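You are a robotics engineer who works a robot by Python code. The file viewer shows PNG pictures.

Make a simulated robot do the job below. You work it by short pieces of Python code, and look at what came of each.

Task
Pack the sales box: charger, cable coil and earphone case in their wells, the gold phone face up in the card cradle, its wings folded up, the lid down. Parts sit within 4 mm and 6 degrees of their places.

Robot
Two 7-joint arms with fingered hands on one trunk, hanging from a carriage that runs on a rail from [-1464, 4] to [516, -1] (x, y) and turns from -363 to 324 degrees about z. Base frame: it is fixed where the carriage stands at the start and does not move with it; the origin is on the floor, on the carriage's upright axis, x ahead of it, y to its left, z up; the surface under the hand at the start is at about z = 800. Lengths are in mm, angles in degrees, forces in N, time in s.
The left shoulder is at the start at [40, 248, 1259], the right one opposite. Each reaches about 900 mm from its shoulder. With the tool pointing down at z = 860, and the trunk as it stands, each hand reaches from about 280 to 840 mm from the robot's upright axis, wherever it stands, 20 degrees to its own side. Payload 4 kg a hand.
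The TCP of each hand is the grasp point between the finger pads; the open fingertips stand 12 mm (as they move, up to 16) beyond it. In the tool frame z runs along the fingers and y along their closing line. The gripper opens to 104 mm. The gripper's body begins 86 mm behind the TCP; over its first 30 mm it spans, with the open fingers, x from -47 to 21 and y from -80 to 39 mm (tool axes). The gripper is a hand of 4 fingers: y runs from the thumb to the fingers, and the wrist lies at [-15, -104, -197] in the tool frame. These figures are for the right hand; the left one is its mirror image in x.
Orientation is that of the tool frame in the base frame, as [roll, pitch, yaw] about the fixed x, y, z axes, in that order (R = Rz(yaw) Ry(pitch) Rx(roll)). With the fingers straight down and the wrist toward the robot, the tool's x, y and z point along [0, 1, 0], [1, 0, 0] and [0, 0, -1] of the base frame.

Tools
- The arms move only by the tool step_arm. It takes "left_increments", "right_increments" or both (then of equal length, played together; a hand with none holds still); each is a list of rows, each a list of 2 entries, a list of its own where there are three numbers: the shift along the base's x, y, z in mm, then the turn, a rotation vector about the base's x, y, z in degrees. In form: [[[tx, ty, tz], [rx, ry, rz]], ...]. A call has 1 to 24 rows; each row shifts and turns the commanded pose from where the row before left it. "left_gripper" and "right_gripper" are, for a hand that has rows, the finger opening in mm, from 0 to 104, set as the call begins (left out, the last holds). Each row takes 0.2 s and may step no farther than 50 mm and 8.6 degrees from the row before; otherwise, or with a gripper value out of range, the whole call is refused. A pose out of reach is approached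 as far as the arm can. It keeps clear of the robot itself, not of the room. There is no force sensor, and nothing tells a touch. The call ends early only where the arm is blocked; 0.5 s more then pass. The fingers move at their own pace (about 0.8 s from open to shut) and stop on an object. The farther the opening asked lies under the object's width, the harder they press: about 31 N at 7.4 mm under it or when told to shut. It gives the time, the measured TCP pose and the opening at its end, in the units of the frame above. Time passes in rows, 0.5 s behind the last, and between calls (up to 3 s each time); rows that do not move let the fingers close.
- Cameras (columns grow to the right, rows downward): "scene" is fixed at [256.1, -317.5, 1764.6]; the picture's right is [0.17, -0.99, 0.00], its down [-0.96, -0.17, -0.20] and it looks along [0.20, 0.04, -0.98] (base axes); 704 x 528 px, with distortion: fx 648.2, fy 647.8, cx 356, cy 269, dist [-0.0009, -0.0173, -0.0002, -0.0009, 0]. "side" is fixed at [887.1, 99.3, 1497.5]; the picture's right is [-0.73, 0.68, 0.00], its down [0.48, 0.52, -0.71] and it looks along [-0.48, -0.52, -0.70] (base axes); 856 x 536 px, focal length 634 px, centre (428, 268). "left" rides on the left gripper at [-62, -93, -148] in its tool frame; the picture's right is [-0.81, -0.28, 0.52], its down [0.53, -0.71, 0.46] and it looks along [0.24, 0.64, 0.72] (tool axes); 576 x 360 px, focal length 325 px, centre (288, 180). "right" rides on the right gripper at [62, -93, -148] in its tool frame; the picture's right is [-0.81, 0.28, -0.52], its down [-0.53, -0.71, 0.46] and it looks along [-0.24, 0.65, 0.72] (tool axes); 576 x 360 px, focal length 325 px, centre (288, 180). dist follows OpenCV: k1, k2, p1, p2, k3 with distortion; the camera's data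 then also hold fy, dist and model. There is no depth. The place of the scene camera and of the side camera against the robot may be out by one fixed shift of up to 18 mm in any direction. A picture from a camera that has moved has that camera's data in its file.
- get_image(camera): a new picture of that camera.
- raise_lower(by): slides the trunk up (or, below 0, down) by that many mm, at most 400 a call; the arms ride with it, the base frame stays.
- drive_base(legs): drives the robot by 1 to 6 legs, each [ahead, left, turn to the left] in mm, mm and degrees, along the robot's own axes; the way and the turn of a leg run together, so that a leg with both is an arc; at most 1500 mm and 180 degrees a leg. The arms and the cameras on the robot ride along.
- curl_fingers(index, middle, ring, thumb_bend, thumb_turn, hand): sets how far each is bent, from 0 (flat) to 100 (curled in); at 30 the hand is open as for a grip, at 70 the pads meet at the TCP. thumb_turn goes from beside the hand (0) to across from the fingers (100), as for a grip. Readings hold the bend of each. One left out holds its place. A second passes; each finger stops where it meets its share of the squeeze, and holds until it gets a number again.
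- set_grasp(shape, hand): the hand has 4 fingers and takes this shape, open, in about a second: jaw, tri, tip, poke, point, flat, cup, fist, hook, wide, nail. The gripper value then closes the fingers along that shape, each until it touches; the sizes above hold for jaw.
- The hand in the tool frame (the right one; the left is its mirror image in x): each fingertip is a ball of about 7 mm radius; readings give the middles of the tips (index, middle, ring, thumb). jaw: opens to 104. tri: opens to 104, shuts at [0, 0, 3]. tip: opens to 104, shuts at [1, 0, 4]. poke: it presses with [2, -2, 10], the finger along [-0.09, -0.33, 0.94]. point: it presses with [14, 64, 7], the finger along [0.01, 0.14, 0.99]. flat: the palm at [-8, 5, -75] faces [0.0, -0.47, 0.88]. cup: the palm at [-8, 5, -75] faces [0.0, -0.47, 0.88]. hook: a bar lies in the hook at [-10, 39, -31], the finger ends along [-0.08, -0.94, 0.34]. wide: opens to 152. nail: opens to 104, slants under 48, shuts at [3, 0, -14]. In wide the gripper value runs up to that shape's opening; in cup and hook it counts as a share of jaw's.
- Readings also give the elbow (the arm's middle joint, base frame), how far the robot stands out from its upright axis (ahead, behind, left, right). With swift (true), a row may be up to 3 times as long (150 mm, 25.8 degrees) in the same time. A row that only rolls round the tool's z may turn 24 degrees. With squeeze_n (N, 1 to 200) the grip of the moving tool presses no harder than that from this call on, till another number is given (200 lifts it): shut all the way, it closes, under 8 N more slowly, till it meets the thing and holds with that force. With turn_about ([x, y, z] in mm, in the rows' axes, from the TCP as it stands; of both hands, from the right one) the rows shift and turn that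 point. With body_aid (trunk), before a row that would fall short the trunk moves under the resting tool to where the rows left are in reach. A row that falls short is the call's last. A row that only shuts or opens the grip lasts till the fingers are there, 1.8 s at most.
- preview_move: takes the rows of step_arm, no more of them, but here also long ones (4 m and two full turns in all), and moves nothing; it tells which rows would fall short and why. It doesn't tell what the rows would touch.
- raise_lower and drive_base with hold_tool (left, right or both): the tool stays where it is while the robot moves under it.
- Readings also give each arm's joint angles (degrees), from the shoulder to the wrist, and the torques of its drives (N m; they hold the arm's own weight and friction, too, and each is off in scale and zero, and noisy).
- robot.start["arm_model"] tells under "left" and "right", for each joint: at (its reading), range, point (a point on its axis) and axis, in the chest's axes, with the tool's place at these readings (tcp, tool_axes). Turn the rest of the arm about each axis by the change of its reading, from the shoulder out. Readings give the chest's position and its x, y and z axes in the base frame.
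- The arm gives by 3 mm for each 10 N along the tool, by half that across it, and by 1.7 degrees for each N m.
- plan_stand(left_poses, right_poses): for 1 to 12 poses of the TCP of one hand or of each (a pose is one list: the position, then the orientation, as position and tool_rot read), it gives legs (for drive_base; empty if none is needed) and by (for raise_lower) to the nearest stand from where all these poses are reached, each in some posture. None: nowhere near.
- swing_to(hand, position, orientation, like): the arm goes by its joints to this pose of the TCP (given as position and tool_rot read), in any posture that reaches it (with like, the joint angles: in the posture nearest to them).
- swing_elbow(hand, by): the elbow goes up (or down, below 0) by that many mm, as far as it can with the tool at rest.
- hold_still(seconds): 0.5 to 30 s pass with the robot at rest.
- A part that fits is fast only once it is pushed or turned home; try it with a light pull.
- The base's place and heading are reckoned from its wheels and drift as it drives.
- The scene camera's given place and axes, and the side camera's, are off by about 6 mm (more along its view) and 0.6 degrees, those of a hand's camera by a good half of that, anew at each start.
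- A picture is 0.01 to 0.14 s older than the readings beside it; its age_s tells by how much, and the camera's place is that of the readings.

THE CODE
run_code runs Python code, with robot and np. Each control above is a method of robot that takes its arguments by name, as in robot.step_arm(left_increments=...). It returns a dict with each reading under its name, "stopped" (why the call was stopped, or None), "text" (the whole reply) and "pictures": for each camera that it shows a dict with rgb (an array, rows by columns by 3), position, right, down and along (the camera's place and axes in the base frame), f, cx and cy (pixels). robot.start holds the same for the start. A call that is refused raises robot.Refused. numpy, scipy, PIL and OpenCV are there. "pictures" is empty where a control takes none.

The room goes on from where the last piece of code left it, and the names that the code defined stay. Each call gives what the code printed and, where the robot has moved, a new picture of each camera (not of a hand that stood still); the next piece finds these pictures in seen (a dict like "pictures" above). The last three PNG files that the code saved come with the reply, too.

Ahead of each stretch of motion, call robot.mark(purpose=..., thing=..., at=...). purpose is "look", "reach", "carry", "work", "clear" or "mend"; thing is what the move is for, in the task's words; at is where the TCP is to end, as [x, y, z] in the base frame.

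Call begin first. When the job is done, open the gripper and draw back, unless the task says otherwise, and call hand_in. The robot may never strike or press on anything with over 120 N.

Request:
begin()

```text
The code runs in /workdir/runs/start0.
time_s: 0.0
left_position: [458.6, -38.3, 1047.7]
left_tool_rot: [179.9, 0.0, 90.0]
left_opening: 103.9
left_shape: jaw
left_bend: [30.0, 30.0, 30.0, 30.0, 97.0]
left_fingertips: [[-6.1, 58.2, 3.1], [11.7, 58.8, 4.1], [28.1, 59.5, 0.4], [-0.8, -59.1, 2.1]]
left_joint angles: [28.3, -9.6, -41.8, 115.1, -14.2, -114.3, 35.1]
left_joint torques: [11.52, -5.06, 0.97, 6.12, -0.49, 0.4, 0.0]
left_elbow: [210.3, 174.7, 989.1]
right_position: [361.7, -523.1, 1091.0]
right_tool_rot: [-180.0, -0.2, 89.9]
right_opening: 103.5
right_shape: jaw
right_bend: [30.0, 30.0, 30.0, 30.0, 97.0]
right_fingertips: [[6.6, 58.6, 3.4], [-10.2, 59.3, 4.1], [-27.8, 59.4, 0.1], [-0.2, -59.4, 1.9]]
right_joint angles: [12.5, 146.6, -49.3, 125.8, -2.9, 13.7, 125.8]
right_joint torques: [4.63, 11.95, 4.32, -4.59, 0.11, -0.37, 0.04]
right_elbow: [2.2, -446.7, 1517.2]
trunk travel left (down, up): [-381.0, 382.0]
robot x, y, heading: [3.6, -1.8, 0.0]
stands out: [534.0, 94.0, 313.0, 595.0]
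chest position: [0.2, 1.1, 1259.1]
chest axes: [[1.0, 0.0, 0.0], [0.0, 1.0, 0.0], [0.0, 0.0, 1.0]]
at 0 s; pictures: scene, right, left, side
```

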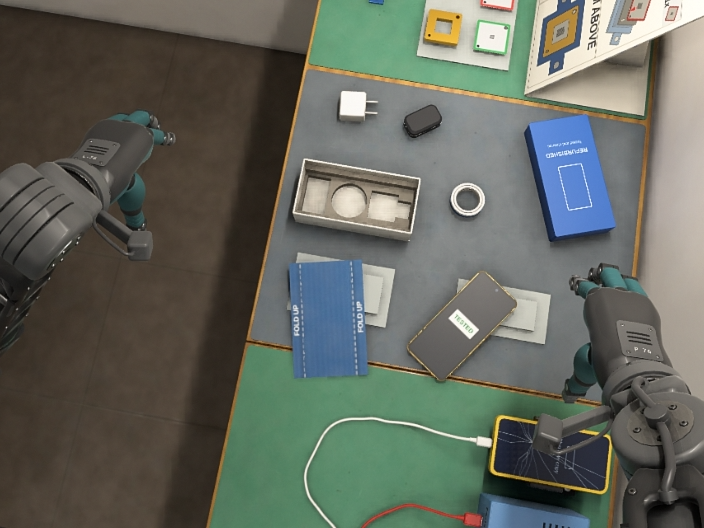

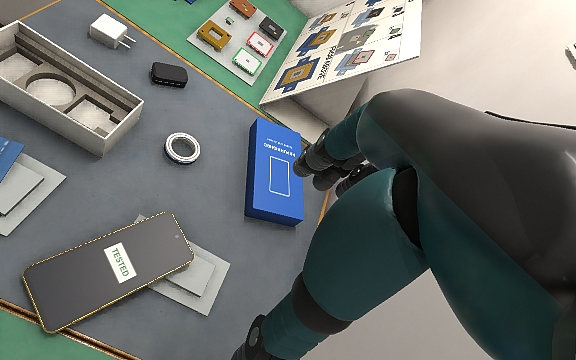

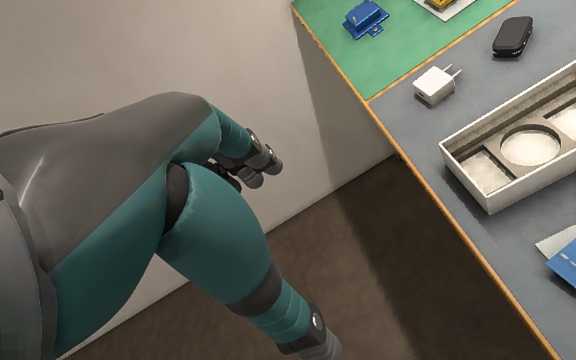

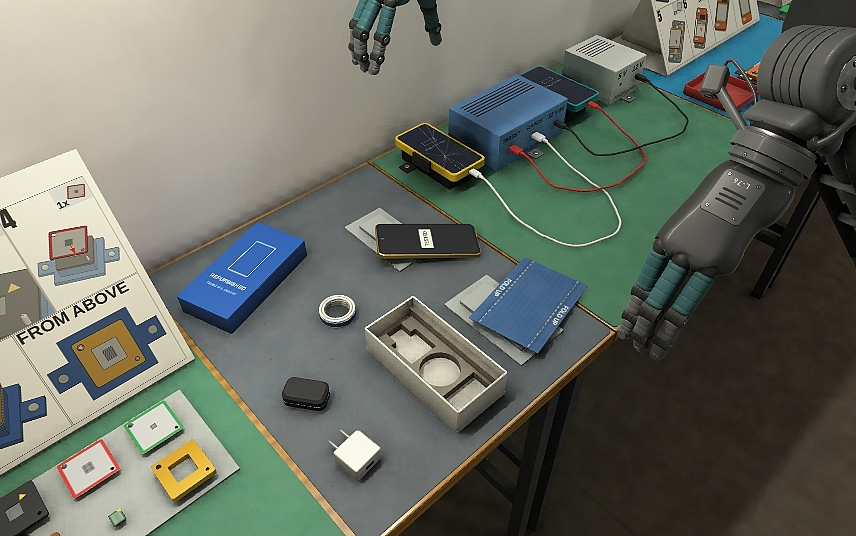

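```python
import cv2, json
from PIL import Image
print(robot.start.keys())
for k,v in robot.start.items():
    if k not in ('pictures',):
        print(k, v)
P0 = robot.start['pictures']
for k,v in P0.items():
    print(k, {a:(b if a!='rgb' else b.shape) for a,b in v.items()})
def crop(pic, x0,y0,x1,y1, s, name, grid=None):
    im = pic['rgb'][y0:y1, x0:x1]
    im = cv2.resize(im, None, fx=s, fy=s, interpolation=cv2.INTER_CUBIC)
    im = np.ascontiguousarray(im)
    if grid:
        for x in range((x0//grid+1)*grid, x1, grid):
            X=int((x-x0+0.5)*s)
            cv2.line(im,(X,0),(X,8),(255,255,0),1); cv2.putText(im,str(x),(X-12,20),cv2.FONT_HERSHEY_SIMPLEX,0.4,(255,255,0),1)
        for y in range((y0//grid+1)*grid, y1, grid):
            Y=int((y-y0+0.5)*s)
            cv2.line(im,(0,Y),(8,Y),(255,255,0),1); cv2.putText(im,str(y),(10,Y+4),cv2.FONT_HERSHEY_SIMPLEX,0.4,(255,255,0),1)
    Image.fromarray(im).save(name)
crop(P0['scene'],270,70,500,260,5,'a.png',20)
crop(P0['scene'],270,230,570,400,4,'b.png',20)
crop(P0['side'],260,200,600,500,4,'c.png',20)
```

```text
dict_keys(['stopped', 'text', 'time_s', 'left_position', 'left_tool_rot', 'left_opening', 'left_shape', 'left_bend', 'left_fingertips', 'left_joint angles', 'left_joint torques', 'left_elbow', 'right_position', 'right_tool_rot', 'right_opening', 'right_shape', 'right_bend', 'right_fingertips', 'right_joint angles', 'right_joint torques', 'right_elbow', 'trunk travel left (down, up)', 'robot x, y, heading', 'stands out', 'chest position', 'chest axes', 'pictures', 'arm_model'])
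stopped None
text time_s: 0.0
left_position: [458.6, -38.3, 1047.7]
left_tool_rot: [179.9, 0.0, 90.0]
left_opening: 103.9
left_shape: jaw
left_bend: [30.0, 30.0, 30.0, 30.0, 97.0]
left_fingertips: [[-6.1, 58.2, 3.1], [11.7, 58.8, 4.1], [28.1, 59.5, 0.4], [-0.8, -59.1, 2.1]]
left_joint angles: [28.3, -9.6, -41.8, 115.1, -14.2, -114.3, 35.1]
left_joint torques: [11.52, -5.06, 0.97, 6.12, -0.49, 0.4, 0.0]
left_elbow: [210.3, 174.7, 989.1]
right_position: [361.7, -523.1, 1091.0]
right_tool_rot: [-180.0, -0.2, 89.9]
right_opening: 103.5
right_shape: jaw
right_bend: [30.0, 30.0, 30.0, 30.0, 97.0]
right_fingertips: [[6.6, 58.6, 3.4], [-10.2, 59.3, 4.1], [-27.8, 59.4, 0.1], [-0.2, -59.4, 1.9]]
right_joint angles: [12.5, 146.6, -49.3, 125.8, -2.9, 13.7, 125.8]
right_joint torques: [4.63, 11.95, 4.32, -4.59, 0.11, -0.37, 0.04]
right_elbow: [2.2, -446.7, 1517.2]
trunk travel left (down, up): [-381.0, 382.0]
robot x, y, heading: [3.6, -1.8, 0.0]
stands out: [534.0, 94.0, 313.0, 595.0]
chest position: [0.2, 1.1, 1259.1]
chest axes: [[1.0, 0.0, 0.0], [0.0, 1.0, 0.0], [0.0, 0.0, 1.0]]
time_s 0.0
left_position [458.6, -38.3, 1047.7]
left_tool_rot [179.9, 0.0, 90.0]
left_opening 103.9
left_shape jaw
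left_bend [30.0, 30.0, 30.0, 30.0, 97.0]
left_fingertips [[-6.1, 58.2, 3.1], [11.7, 58.8, 4.1], [28.1, 59.5, 0.4], [-0.8, -59.1, 2.1]]
left_joint angles [28.3, -9.6, -41.8, 115.1, -14.2, -114.3, 35.1]
left_joint torques [11.52, -5.06, 0.97, 6.12, -0.49, 0.4, 0.0]
left_elbow [210.3, 174.7, 989.1]
right_position [361.7, -523.1, 1091.0]
right_tool_rot [-180.0, -0.2, 89.9]
right_opening 103.5
right_shape jaw
right_bend [30.0, 30.0, 30.0, 30.0, 97.0]
right_fingertips [[6.6, 58.6, 3.4], [-10.2, 59.3, 4.1], [-27.8, 59.4, 0.1], [-0.2, -59.4, 1.9]]
right_joint angles [12.5, 146.6, -49.3, 125.8, -2.9, 13.7, 125.8]
right_joint torques [4.63, 11.95, 4.32, -4.59, 0.11, -0.37, 0.04]
right_elbow [2.2, -446.7, 1517.2]
trunk travel left (down, up) [-381.0, 382.0]
robot x, y, heading [3.6, -1.8, 0.0]
stands out [534.0, 94.0, 313.0, 595.0]
chest position [0.2, 1.1, 1259.1]
chest axes [[1.0, 0.0, 0.0], [0.0, 1.0, 0.0], [0.0, 0.0, 1.0]]
arm_model {'left': {'at': [28.27, -9.56, -41.81, 115.13, -14.18, -114.26, 35.14], 'range': [[-66.0, 170.0], [-23.0, 147.0], [-147.0, 147.0], [2.0, 144.0], [-164.0, 164.0], [-115.0, 115.0], [-172.0, 172.0]], 'point': [[40.0, 176.5, 0.0], [40.0, 248.3, 0.0], [85.5, 232.1, -84.5], [210.1, 174.1, -267.9], [270.2, 101.9, -198.8], [353.5, -23.5, -13.2], [386.6, -23.5, -57.1]], 'axis': [[0.0, -1.0, 0.0], [0.8807, 0.0, 0.4737], [-0.4671, 0.1662, 0.8685], [-0.6458, -0.735, -0.2067], [-0.3484, 0.5247, -0.7768], [-0.4598, -0.8178, -0.3461], [-0.6015, 0.0, 0.7989]], 'slides': [False, False, False, False, False, False, False], 'tcp': [457.9, -38.5, -210.5], 'tool_axes': [[0.0, 1.0, 0.0], [1.0, 0.0, -0.0004], [-0.0004, 0.0, -1.0]]}, 'right': {'at': [12.5, 146.56, -49.28, 125.76, -2.86, 13.72, 125.76], 'range': [[-66.0, 170.0], [-23.0, 147.0], [-147.0, 147.0], [2.0, 144.0],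 [-164.0, 164.0], [-115.0, 115.0], [-172.0, 172.0]], 'point': [[40.0, -176.5, 0.0], [40.0, -248.3, 0.0], [22.4, -301.9, 79.3], [3.8, -446.5, 256.2], [90.6, -493.2, 193.8], [256.9, -538.9, 28.3], [290.0, -538.8, -15.6]], 'axis': [[0.0, -1.0, 0.0], [-0.9763, 0.0, -0.2164], [-0.1806, -0.551, 0.8147], [0.6622, 0.5443, 0.5149], [0.6956, -0.1912, -0.6925], [0.6475, 0.5845, 0.489], [0.602, 0.0012, -0.7985]], 'slides': [False, False, False, False, False, False, False], 'tcp': [361.4, -523.6, -168.9], 'tool_axes': [[-0.0008, 1.0, 0.001], [1.0, 0.0008, 0.0002], [0.0002, 0.001, -1.0]]}}
scene {'position': array([ 256.1, -317.5, 1764.6]), 'right': array([ 0.1713, -0.9852,  0.    ]), 'down': array([-0.9645, -0.1677, -0.204 ]), 'along': array([ 0.201,  0.035, -0.979]), 'f': 648.2, 'cx': 356.0, 'cy': 269.0, 'fy': 647.8, 'dist': array([-0.0009, -0.0173, -0.0002, -0.0009,  0.    ]), 'model': 'radial', 'age_s': 0.084, 'rgb': (528, 704, 3)}
right {'position': array([ 268.3, -461.4, 1239.4]), 'right': array([ 0.2748, -0.8113,  0.5162]), 'down': array([-0.7131, -0.532 , -0.4565]), 'along': array([ 0.6449, -0.2427, -0.7246]), 'f': 325.3, 'cx': 288.0, 'cy': 180.0, 'age_s': 0.093, 'rgb': (360, 576, 3)}
left {'position': array([ 365.6, -100.8, 1196.2]), 'right': array([-0.2756, -0.8103, -0.5171]), 'down': array([-0.7126,  0.5333, -0.456 ]), 'along': array([ 0.6453,  0.2428, -0.7243]), 'f': 325.3, 'cx': 288.0, 'cy': 180.0, 'age_s': 0.076, 'rgb': (360, 576, 3)}
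side {'position': array([ 887.1,   99.3, 1497.5]), 'right': array([-0.7338,  0.6793,  0.    ]), 'down': array([ 0.4775,  0.5158, -0.7113]), 'along': array([-0.4832, -0.522 , -0.7029]), 'f': 634.2, 'cx': 428.0, 'cy': 268.0, 'age_s': 0.09, 'rgb': (536, 856, 3)}
at 0 s; pictures: a.png, b.png, c.png
```

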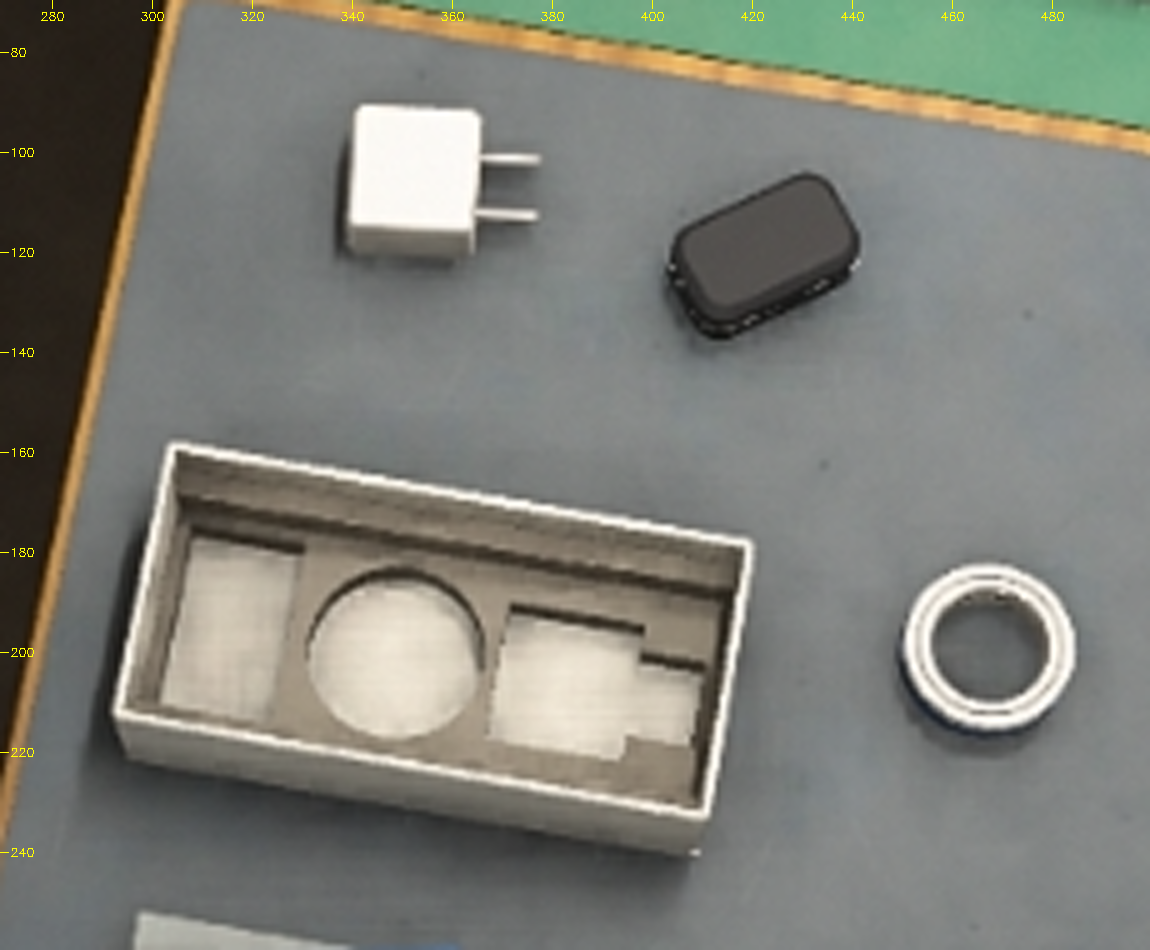

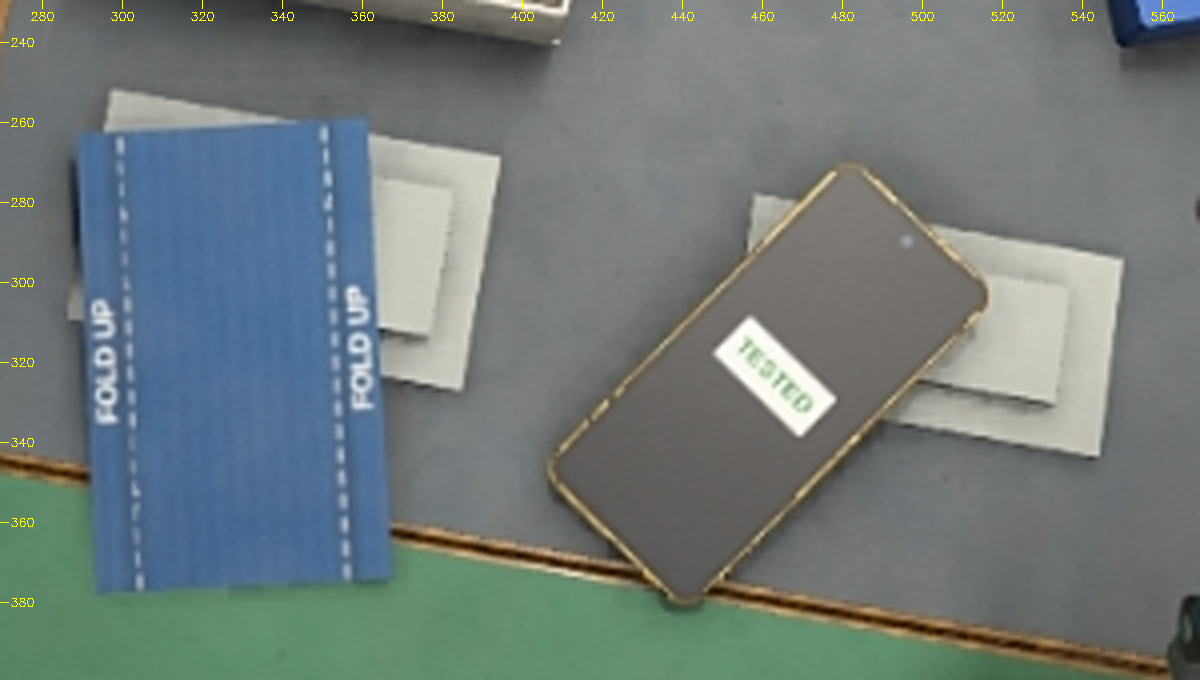

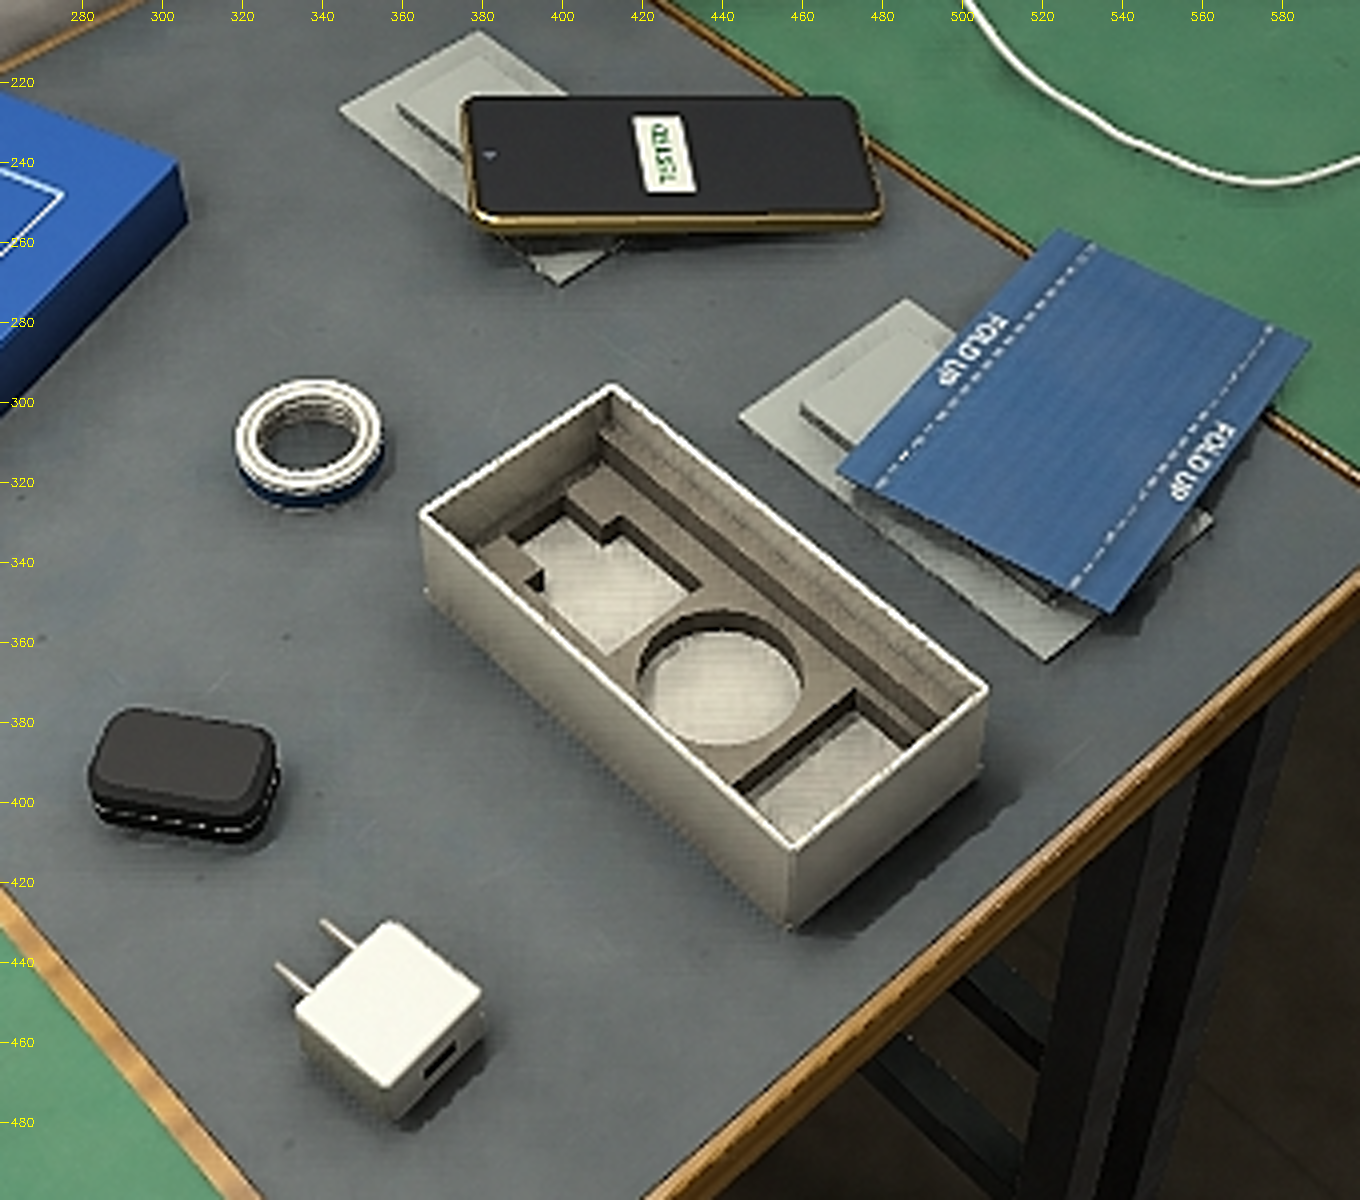

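```python
crop(P0['right'],0,0,320,200,4,'a.png',20)
crop(P0['right'],0,130,320,360,4,'b.png',20)
crop(P0['left'],350,0,576,320,4,'c.png',20)
```

```text
at 0 s; pictures: a.png, b.png, c.png
```

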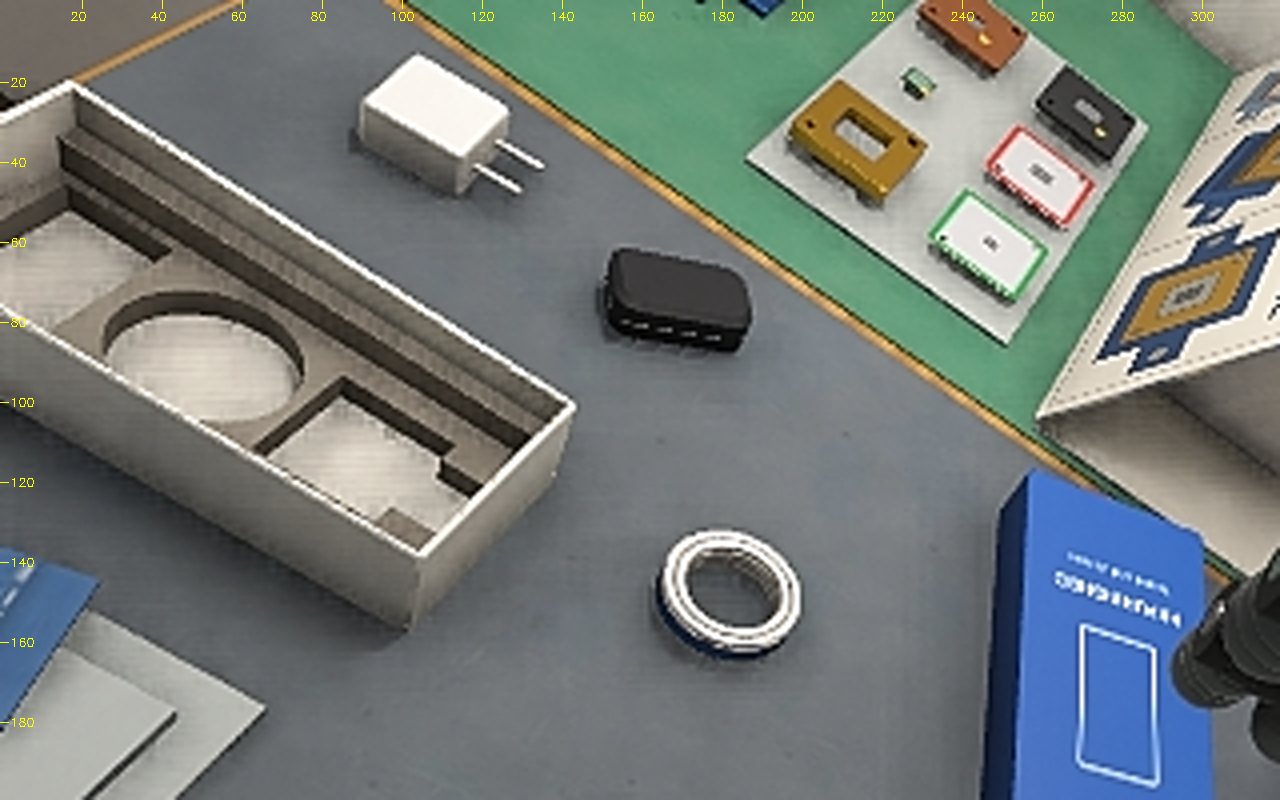

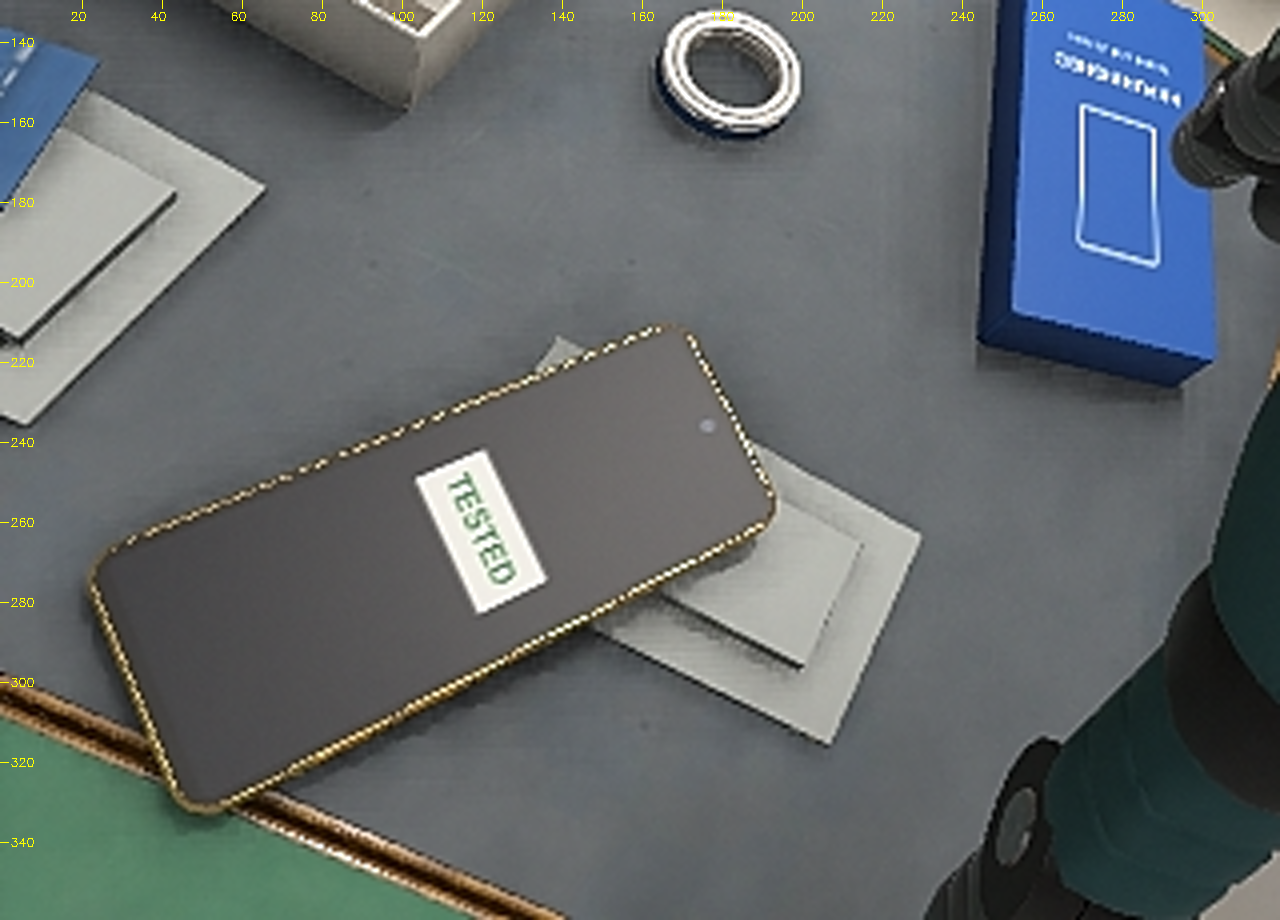

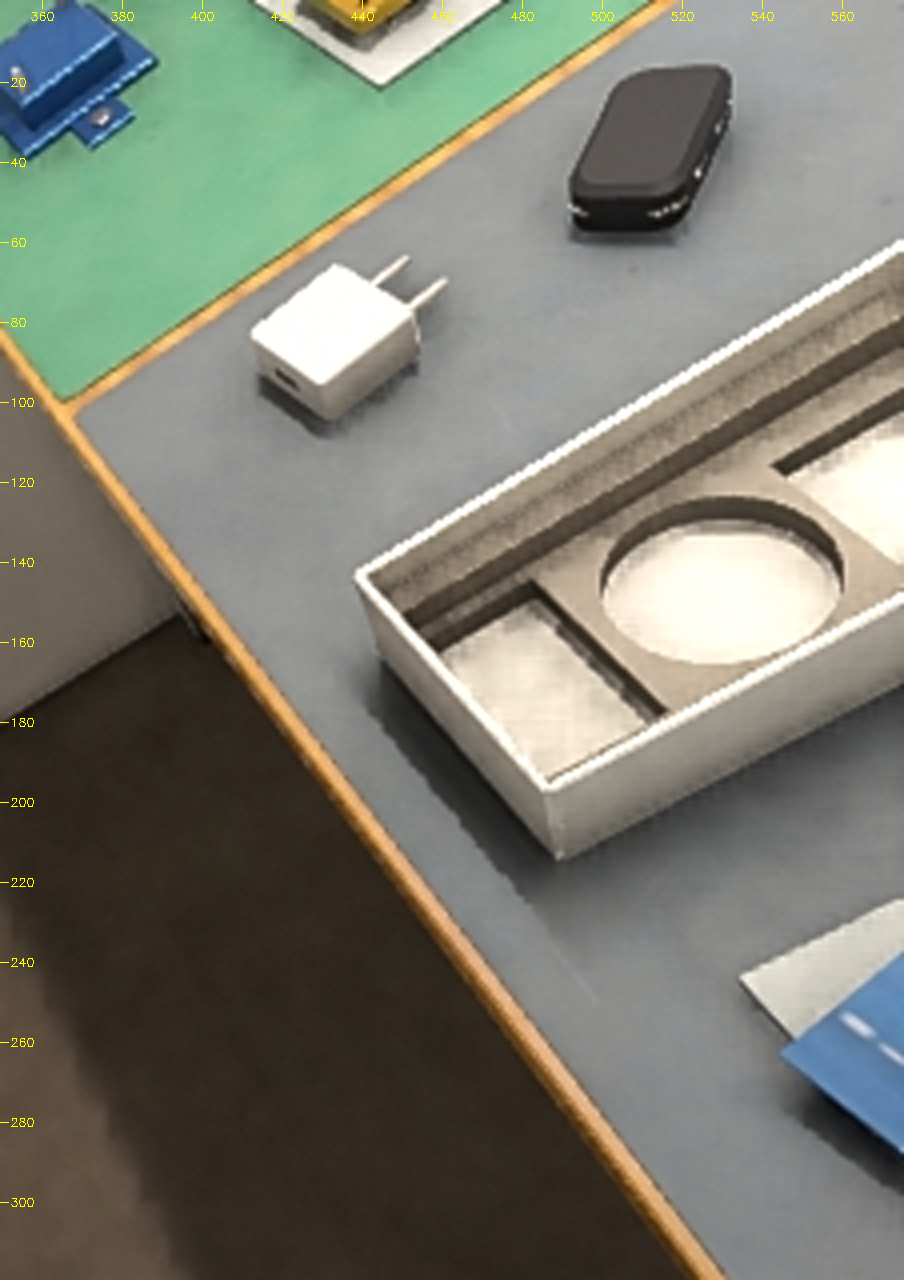

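```python
crop(P0['scene'],480,90,660,270,5,'a.png',20)
crop(P0['side'],140,190,340,360,5,'b.png',20)
crop(P0['right'],200,80,360,250,5,'c.png',20)
```

```text
at 0 s; pictures: a.png, b.png, c.png
```

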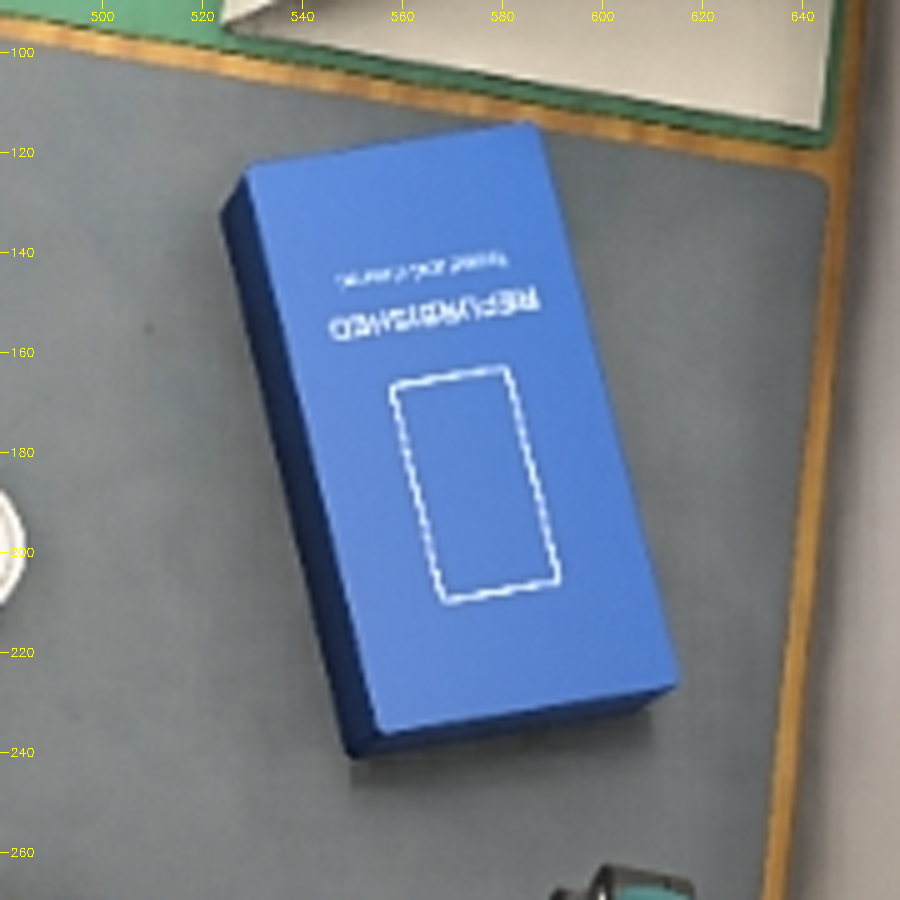

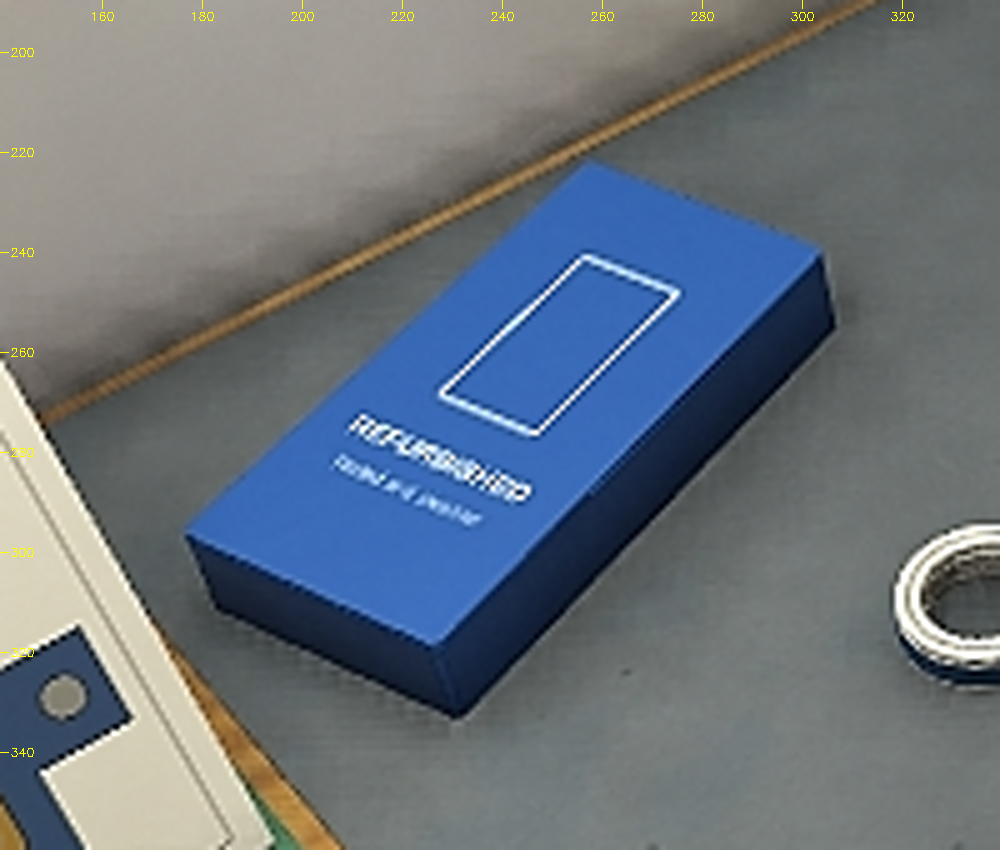

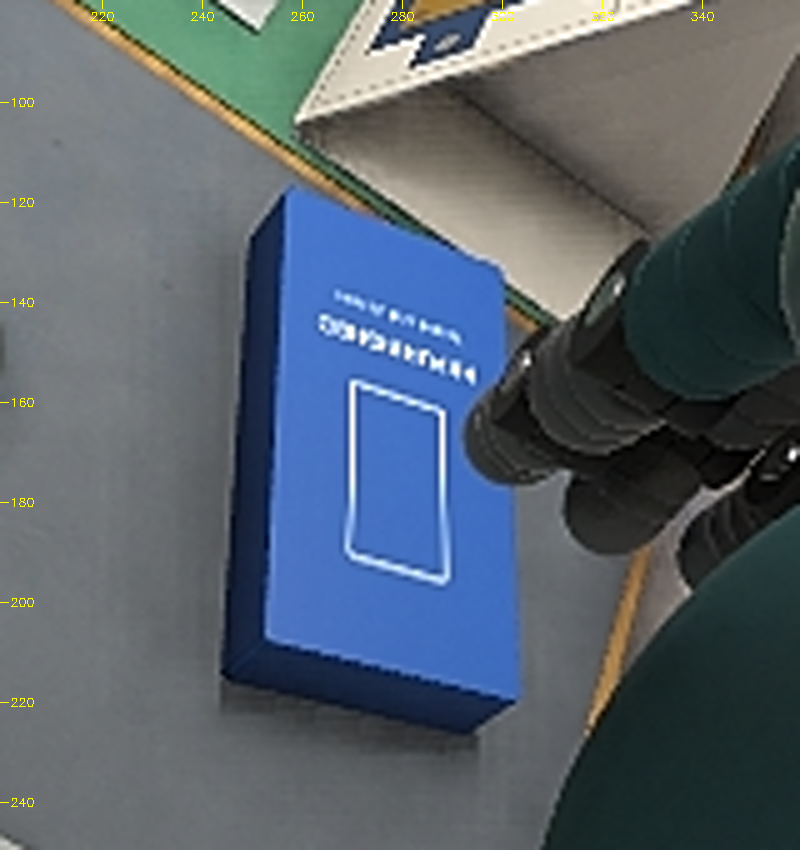

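```python
from scipy.spatial.transform import Rotation as Rot
from scipy.optimize import least_squares
np.set_printoptions(precision=1, suppress=True, linewidth=160)
def C(x0,y0,s): return lambda X,Y:(x0+X/s, y0+Y/s)
sa=C(270,70,5); sb=C(270,230,4); sl=C(480,90,5)
dc=C(260,200,4); dl=C(140,190,5)
ra=C(0,0,4); rb=C(0,130,4); rl=C(200,80,5); lc=C(350,0,4)
OBS={
'boxFL':dict(scene=sa(172,444),side=dc(793,849),right=ra(72,84),left=lc(361,574)),
'boxFR':dict(scene=sa(750,542),side=dc(424,514),right=ra(573,404)),
'boxNR':dict(scene=sa(708,814),side=dc(612,386),right=ra(420,556)),
'boxNL':dict(scene=sa(117,712),side=dc(987,688),left=lc(551,790)),
'botNR':dict(scene=sa(697,853),right=ra(408,629)),
'botNL':dict(scene=sa(128,757),side=dc(980,768),left=lc(562,858)),
'botFR':dict(side=dc(426,592),right=ra(556,476)),
'prongF':dict(scene=sa(540,160),side=dc(277,965),right=ra(544,166),left=lc(408,258)),
'prongN':dict(scene=sa(537,216),side=dc(322,921),right=ra(521,190),left=lc(446,281)),
'cardFR':dict(scene=sb(367,119),side=dc(836,472),right=ra(99,580)),
'cardFL':dict(scene=sb(78,134),side=dc(1112,613),left=lc(781,1053)),
'cardNL':dict(scene=sb(97,594),side=dc(1311,344)),
'cardNR':dict(scene=sb(391,579),side=dc(1060,229)),
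'csFR':dict(scene=sb(501,157),side=dc(738,417),right=ra(266,708)),
'csNR':dict(scene=sb(462,390),side=dc(906,298),right=rb(27,426)),
'csFL':dict(scene=sb(112,90),side=dc(1047,660),left=lc(739,979)),
'ctFR':dict(scene=sb(452,188),side=dc(800,403),right=rb(176,193)),
'ctNR':dict(scene=sb(428,335),right=rb(20,341)),
'lab1':dict(scene=sb(750,316),right=rb(486,449),side=dc(645,193)),
'lab2':dict(scene=sb(836,398),right=rb(547,579),side=dc(632,117)),
'lab3':dict(scene=sb(801,437),right=rb(479,613),side=dc(681,115)),
'lab4':dict(scene=sb(714,353),right=rb(415,479),side=dc(697,191)),
'dot':dict(scene=sb(907,241),side=dc(490,155),right=rb(708,426)),
'psFR':dict(scene=sb(1123,260),side=dc(338,109),right=rb(922,537)),
'psNR':dict(scene=sb(1099,457),side=dc(480,31),right=rb(830,744)),
'psFL':dict(scene=sb(755,195),side=dc(560,285),right=rb(559,337)),
'ptFR':dict(scene=sb(1068,286),side=dc(397,104),right=rb(862,543)),
'ptNR':dict(scene=sb(1055,403),right=rb(802,665)),
'lidFL':dict(scene=sl(246,167),side=dl(438,645),right=rl(290,185)),
'lidFR':dict(scene=sl(537,122),side=dl(186,535),right=rl(501,267)),
'lidNR':dict(scene=sl(680,683),side=dl(591,159),right=rl(520,700)),
'lidNL':dict(scene=sl(383,735),side=dl(822,250),right=rl(267,638)),
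'lidbNL':dict(scene=sl(349,758),side=dl(836,326),right=rl(222,679)),
'lidbFL':dict(scene=sl(220,214),side=dl(458,719),right=rl(250,238)),
'ico1':dict(scene=sl(392,386),side=dl(537,435),right=rl(353,382)),
'ico2':dict(scene=sl(507,368),side=dl(441,394),right=rl(443,410)),
'ico3':dict(scene=sl(559,582),side=dl(584,256),right=rl(447,581)),
'ico4':dict(scene=sl(444,602),side=dl(679,293),right=rl(348,552)),
'wellC1':dict(scene=sa(510,604),right=ra(343,377),left=lc(772,465)),
'wellE1':dict(scene=sa(305,545),left=lc(533,581)),
}
def camR(p): 
    R=np.array([p['right'],p['down'],p['along']]).T
    return Rot.from_matrix(R).as_matrix()
def toolR(rpy): return Rot.from_euler('xyz',rpy,degrees=True).as_matrix()
def adj(pic,d):
    # d: shift (camera axes, mm), rotation (camera axes, deg)
    R=camR(pic); c=dict(pos=np.array(pic['position'])+R@d[:3], R=R@Rot.from_rotvec(np.radians(d[3:6])).as_matrix(),
        f=pic['f'],fy=pic.get('fy',pic['f']),cx=pic['cx'],cy=pic['cy'],dist=pic.get('dist'))
    return c
def proj(c,X):
    X=np.atleast_2d(X); q=(X-c['pos'])@c['R']; x=q[:,0]/q[:,2]; y=q[:,1]/q[:,2]
    if c['dist'] is not None:
        k1,k2,p1,p2,k3=c['dist']; r2=x*x+y*y; g=1+k1*r2+k2*r2**2+k3*r2**3
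        x,y=x*g+2*p1*x*y+p2*(r2+2*x*x), y*g+p1*(r2+2*y*y)+2*p2*x*y
    return np.stack([c['f']*x+c['cx'],c['fy']*y+c['cy']],1)
def ray(c,uv):
    x=(uv[0]-c['cx'])/c['f']; y=(uv[1]-c['cy'])/c['fy']
    if c['dist'] is not None:
        x,y=cv2.undistortPoints(np.array([[[x,y]]]),np.eye(3),np.array(c['dist']))[0,0]
    d=c['R']@np.array([x,y,1.]); return d/np.linalg.norm(d)
def onz(c,uv,z):
    d=ray(c,uv); return c['pos']+d*(z-c['pos'][2])/d[2]
def tri(lst):
    A=np.zeros((3,3)); b=np.zeros(3)
    for c,uv in lst:
        d=ray(c,uv); M=np.eye(3)-np.outer(d,d); A+=M; b+=M@c['pos']
    return np.linalg.solve(A,b)
names=list(OBS); cams=['scene','side','right','left']
c0={k:adj(P0[k],np.zeros(6)) for k in cams}
X0=np.array([tri([(c0[k],uv) for k,uv in OBS[n].items()]) for n in names])
def unpack(p):
    D={k:p[6*i:6*i+6].copy() for i,k in enumerate(cams)}
    sh=p[24:27]
    for k in ('scene','side'): D[k][:3]+=camR(P0[k]).T@sh
    return D,p[27:].reshape(-1,3)
level=[['boxFL','boxFR','boxNR','boxNL'],['lidFL','lidFR','lidNR','lidNL','ico1','ico2','ico3','ico4'],['csFR','csNR','csFL','psFR','psNR','psFL'],['lab1','lab2','lab3','lab4','dot']]
def res(p):
    D,X=unpack(p); cc={k:adj(P0[k],D[k]) for k in cams}; r=[]
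    for i,n in enumerate(names):
        for k,uv in OBS[n].items(): r+=list((proj(cc[k],X[i])[0]-uv)/0.4)
    for i,k in enumerate(cams):
        s=(4,4,6,.4,.4,.4) if i<2 else (2,2,3,.25,.25,.25)
        r+=list(p[6*i:6*i+6]/s)
    r+=list(p[24:27]/9)
    for g in level:
        z=X[[names.index(n) for n in g],2]; r+=list((z-z.mean())/0.3)
    return np.array(r)
s=least_squares(res,np.r_[np.zeros(27),X0.ravel()],loss='soft_l1')
DC,X=unpack(s.x); print(s.x[:27].round(2).tolist()); 
CC={k:adj(P0[k],DC[k]) for k in cams}; PT=dict(zip(names,X))
for i,n in enumerate(names):
    print(n,X[i],X0[i],{k:(proj(CC[k],X[i])[0]-uv).round(1).tolist() for k,uv in OBS[n].items()})
```

```text
[-2.56, 2.32, 2.17, -0.07, -0.01, -0.22, -2.99, -0.02, -1.34, -0.16, -0.19, 0.18, 0.29, -0.44, 5.41, -0.18, -0.12, 0.16, -0.2, 0.57, -6.19, -0.05, 0.03, -0.04, -0.5, 2.54, -5.08]
boxFL [ 588.9 -176.5  850.5] [ 587.2 -176.8  857.1] {'scene': [0.3, 0.1], 'side': [-0.0, -0.1], 'right': [0.0, -0.1], 'left': [-0.2, 0.2]}
boxFR [ 588.6 -349.4  850.6] [ 586.3 -350.6  858.6] {'scene': [0.1, 0.2], 'side': [-0.3, 0.0], 'right': [-0.2, -0.1]}
boxNR [ 504.9 -349.7  850.5] [ 502.8 -351.   858.6] {'scene': [-0.3, 0.1], 'side': [0.0, -0.1], 'right': [0.3, -0.0]}
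boxNL [ 504.8 -176.2  850.5] [ 505.  -176.1  860.6] {'scene': [0.0, 0.3], 'side': [0.1, 0.1], 'left': [-0.0, -0.2]}
botNR [ 504.2 -350.4  807.5] [ 505.3 -352.4  811.5] {'scene': [-0.1, 0.1], 'right': [0.1, -0.0]}
botNL [ 503.9 -175.5  807.4] [ 504.  -175.4  818.3] {'scene': [-0.0, -0.1], 'side': [-0.0, -0.0], 'left': [0.0, 0.0]}
botFR [ 589.5 -351.2  808.5] [ 584.4 -350.6  815.4] {'side': [0.1, 0.0], 'right': [0.1, -0.0]}
prongF [ 713.7 -266.6  818.2] [ 712.  -266.5  823.8] {'scene': [0.1, -0.1], 'side': [-0.1, -0.1], 'right': [-0.4, 0.2], 'left': [-0.1, -0.0]}
prongN [ 694.9 -268.8  818.2] [ 693.2 -268.7  823.9] {'scene': [0.1, -0.1], 'side': [0.2, 0.1], 'right': [-0.1, 0.1], 'left': [0.0, -0.2]}
cardFR [ 459.3 -285.   824.1] [ 457.3 -286.6  832.6] {'scene': [-0.2, -0.2], 'side': [0.0, -0.1], 'right': [0.0, 0.2]}
cardFL [ 435.2 -181.1  822. ] [ 436.4 -180.7  833.5] {'scene': [-0.1, -0.0], 'side': [-0.2, -0.0], 'left': [-0.0, 0.1]}
cardNL [ 272.4 -219.1  804.8] [ 274.2 -220.1  817.7] {'scene': [0.0, -0.0], 'side': [0.0, 0.0]}
cardNR [ 296.1 -322.8  807.2] [ 297.2 -323.4  819.6] {'scene': [-0.1, 0.1], 'side': [-0.1, -0.0]}
csFR [ 456.6 -336.7  808.2] [ 454.7 -338.   817.1] {'scene': [-0.0, 0.2], 'side': [-0.0, 0.0], 'right': [0.1, -0.1]}
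csNR [ 368.2 -336.7  808.3] [ 366.7 -338.1  817.9] {'scene': [-0.1, -0.0], 'side': [0.0, 0.1], 'right': [0.1, 0.1]}
csFL [ 456.7 -188.5  808.3] [ 457.5 -188.   819.7] {'scene': [-0.1, -0.0], 'side': [0.1, 0.2], 'left': [0.2, -0.1]}
ctFR [ 439.8 -321.8  814.7] [ 438.1 -322.9  823.7] {'scene': [0.7, 0.8], 'side': [0.1, 0.2], 'right': [-0.0, -0.5]}
ctNR [ 385.6 -321.1  810.7] [ 384.9 -324.1  821.1] {'scene': [-0.0, 0.1], 'right': [0.0, -0.0]}
lab1 [ 411.6 -435.   824.2] [ 409.9 -435.8  832.7] {'scene': [0.1, -0.3], 'right': [-0.0, -0.0], 'side': [0.3, -0.3]}
lab2 [ 386.9 -469.8  824.4] [ 385.2 -470.2  834.7] {'scene': [0.1, 0.1], 'right': [0.2, 0.0], 'side': [0.3, 0.5]}
lab3 [ 371.  -459.1  824.2] [ 369.4 -459.6  833.5] {'scene': [-0.1, -0.1], 'right': [-0.0, 0.0], 'side': [-0.1, -0.2]}
lab4 [ 395.4 -423.9  824.2] [ 393.9 -424.7  831.5] {'scene': [-0.1, 0.1], 'right': [-0.1, -0.2], 'side': [-0.1, -1.1]}
dot [ 448.4 -487.2  824.5] [ 445.  -486.6  840.3] {'scene': [-0.1, -0.0], 'side': [-0.9, 3.3], 'right': [-0.2, 1.2]}
psFR [ 458.8 -570.5  808.2] [ 456.8 -570.6  817.1] {'scene': [0.1, -0.0], 'side': [0.2, 0.0], 'right': [0.1, -0.1]}
psNR [ 384.6 -570.   808.3] [ 382.9 -569.7  818. ] {'scene': [-0.0, 0.0], 'side': [-0.2, -0.1], 'right': [-0.1, 0.0]}
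psFL [ 459.3 -432.1  808.2] [ 457.3 -432.8  817.1] {'scene': [-0.1, -0.1], 'side': [-0.1, -0.2], 'right': [-0.0, 0.1]}
ptFR [ 444.  -550.2  815. ] [ 442.  -550.2  824.1] {'scene': [0.3, 0.2], 'side': [-0.0, 0.0], 'right': [-0.2, -0.2]}
ptNR [ 400.6 -550.3  813.7] [ 406.4 -557.9  795.1] {'scene': [-0.1, 0.0], 'right': [0.1, 0.0]}
lidFL [ 709.6 -499.8  837.8] [ 707.1 -500.6  845.8] {'scene': [0.1, 0.1], 'side': [-0.2, -0.0], 'right': [-0.5, 0.0]}
lidFR [ 740.1 -585.   837.7] [ 737.8 -585.7  844.9] {'scene': [-0.3, -0.0], 'side': [-0.2, -0.4], 'right': [0.1, -0.0]}
lidNR [ 570.2 -645.3  837.8] [ 567.8 -645.2  846.5] {'scene': [-0.0, 0.2], 'side': [-0.1, 0.3], 'right': [0.0, 0.0]}
lidNL [ 540.2 -560.6  837.7] [ 538.1 -561.1  845.3] {'scene': [-0.2, -0.4], 'side': [0.2, -0.2], 'right': [0.2, 0.1]}
lidbNL [ 540.7 -560.5  805. ] [ 538.4 -560.8  813.5] {'scene': [0.1, 0.1], 'side': [0.2, 0.1], 'right': [0.1, -0.1]}
lidbFL [ 709.7 -500.5  805.3] [ 707.1 -501.3  813.2] {'scene': [0.3, -0.5], 'side': [0.8, 0.1], 'right': [0.1, 0.1]}
ico1 [ 647.3 -551.2  837.7] [ 644.9 -551.8  845.4] {'scene': [-0.1, 0.2], 'side': [-0.2, -0.1], 'right': [-0.0, -0.1]}
ico2 [ 659.2 -584.7  837.8] [ 656.7 -585.   846. ] {'scene': [-0.1, 0.1], 'side': [-0.1, 0.1], 'right': [-0.1, 0.2]}
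ico3 [ 595.6 -607.5  837.8] [ 593.3 -607.9  845.7] {'scene': [0.4, -0.2], 'side': [0.3, 0.1], 'right': [-0.1, -0.0]}
ico4 [ 583.6 -573.7  837.8] [ 581.3 -573.9  846. ] {'scene': [-0.2, -0.4], 'side': [0.1, 0.0], 'right': [0.3, 0.4]}
wellC1 [ 567.7 -282.5  821.8] [ 572.1 -282.3  818.8] {'scene': [0.4, -0.2], 'right': [-0.0, -0.2], 'left': [0.1, 0.3]}
wellE1 [ 575.2 -217.6  820.8] [ 587.7 -220.4  803.2] {'scene': [0.0, 0.1], 'left': [-0.0, -0.0]}
at 0 s; pictures: none, as the robot has not moved
```

```python
def grab(cam,n=1):
    ims=[]
    for i in range(n):
        r=robot.get_image(camera=cam); p=r['pictures'][cam]; ims.append(p['rgb'].astype(float))
    p=dict(p); p['rgb']=np.clip(np.mean(ims,0),0,255).astype(np.uint8); return p,r
A0={}
for k in cams:
    A0[k],r=grab(k,4)
print(r['text'][:300])
print({k:(A0[k]['position'],P0[k]['position']) for k in cams})
crop(A0['scene'],285,150,430,250,9,'a.png',10)
crop(A0['side'],355,288,515,440,8,'b.png',10)
crop(A0['right'],0,10,150,165,8,'c.png',10)
```

```text
taken
{'scene': (array([ 256.1, -317.5, 1764.6]), array([ 256.1, -317.5, 1764.6])), 'side': (array([ 887.1,   99.3, 1497.5]), array([ 887.1,   99.3, 1497.5])), 'right': (array([ 268.3, -461.4, 1239.4]), array([ 268.3, -461.4, 1239.4])), 'left': (array([ 365.6, -100.8, 1196.2]), array([ 365.6, -100.8, 1196.2]))}
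at 0 s; pictures: a.png, b.png, c.png
```

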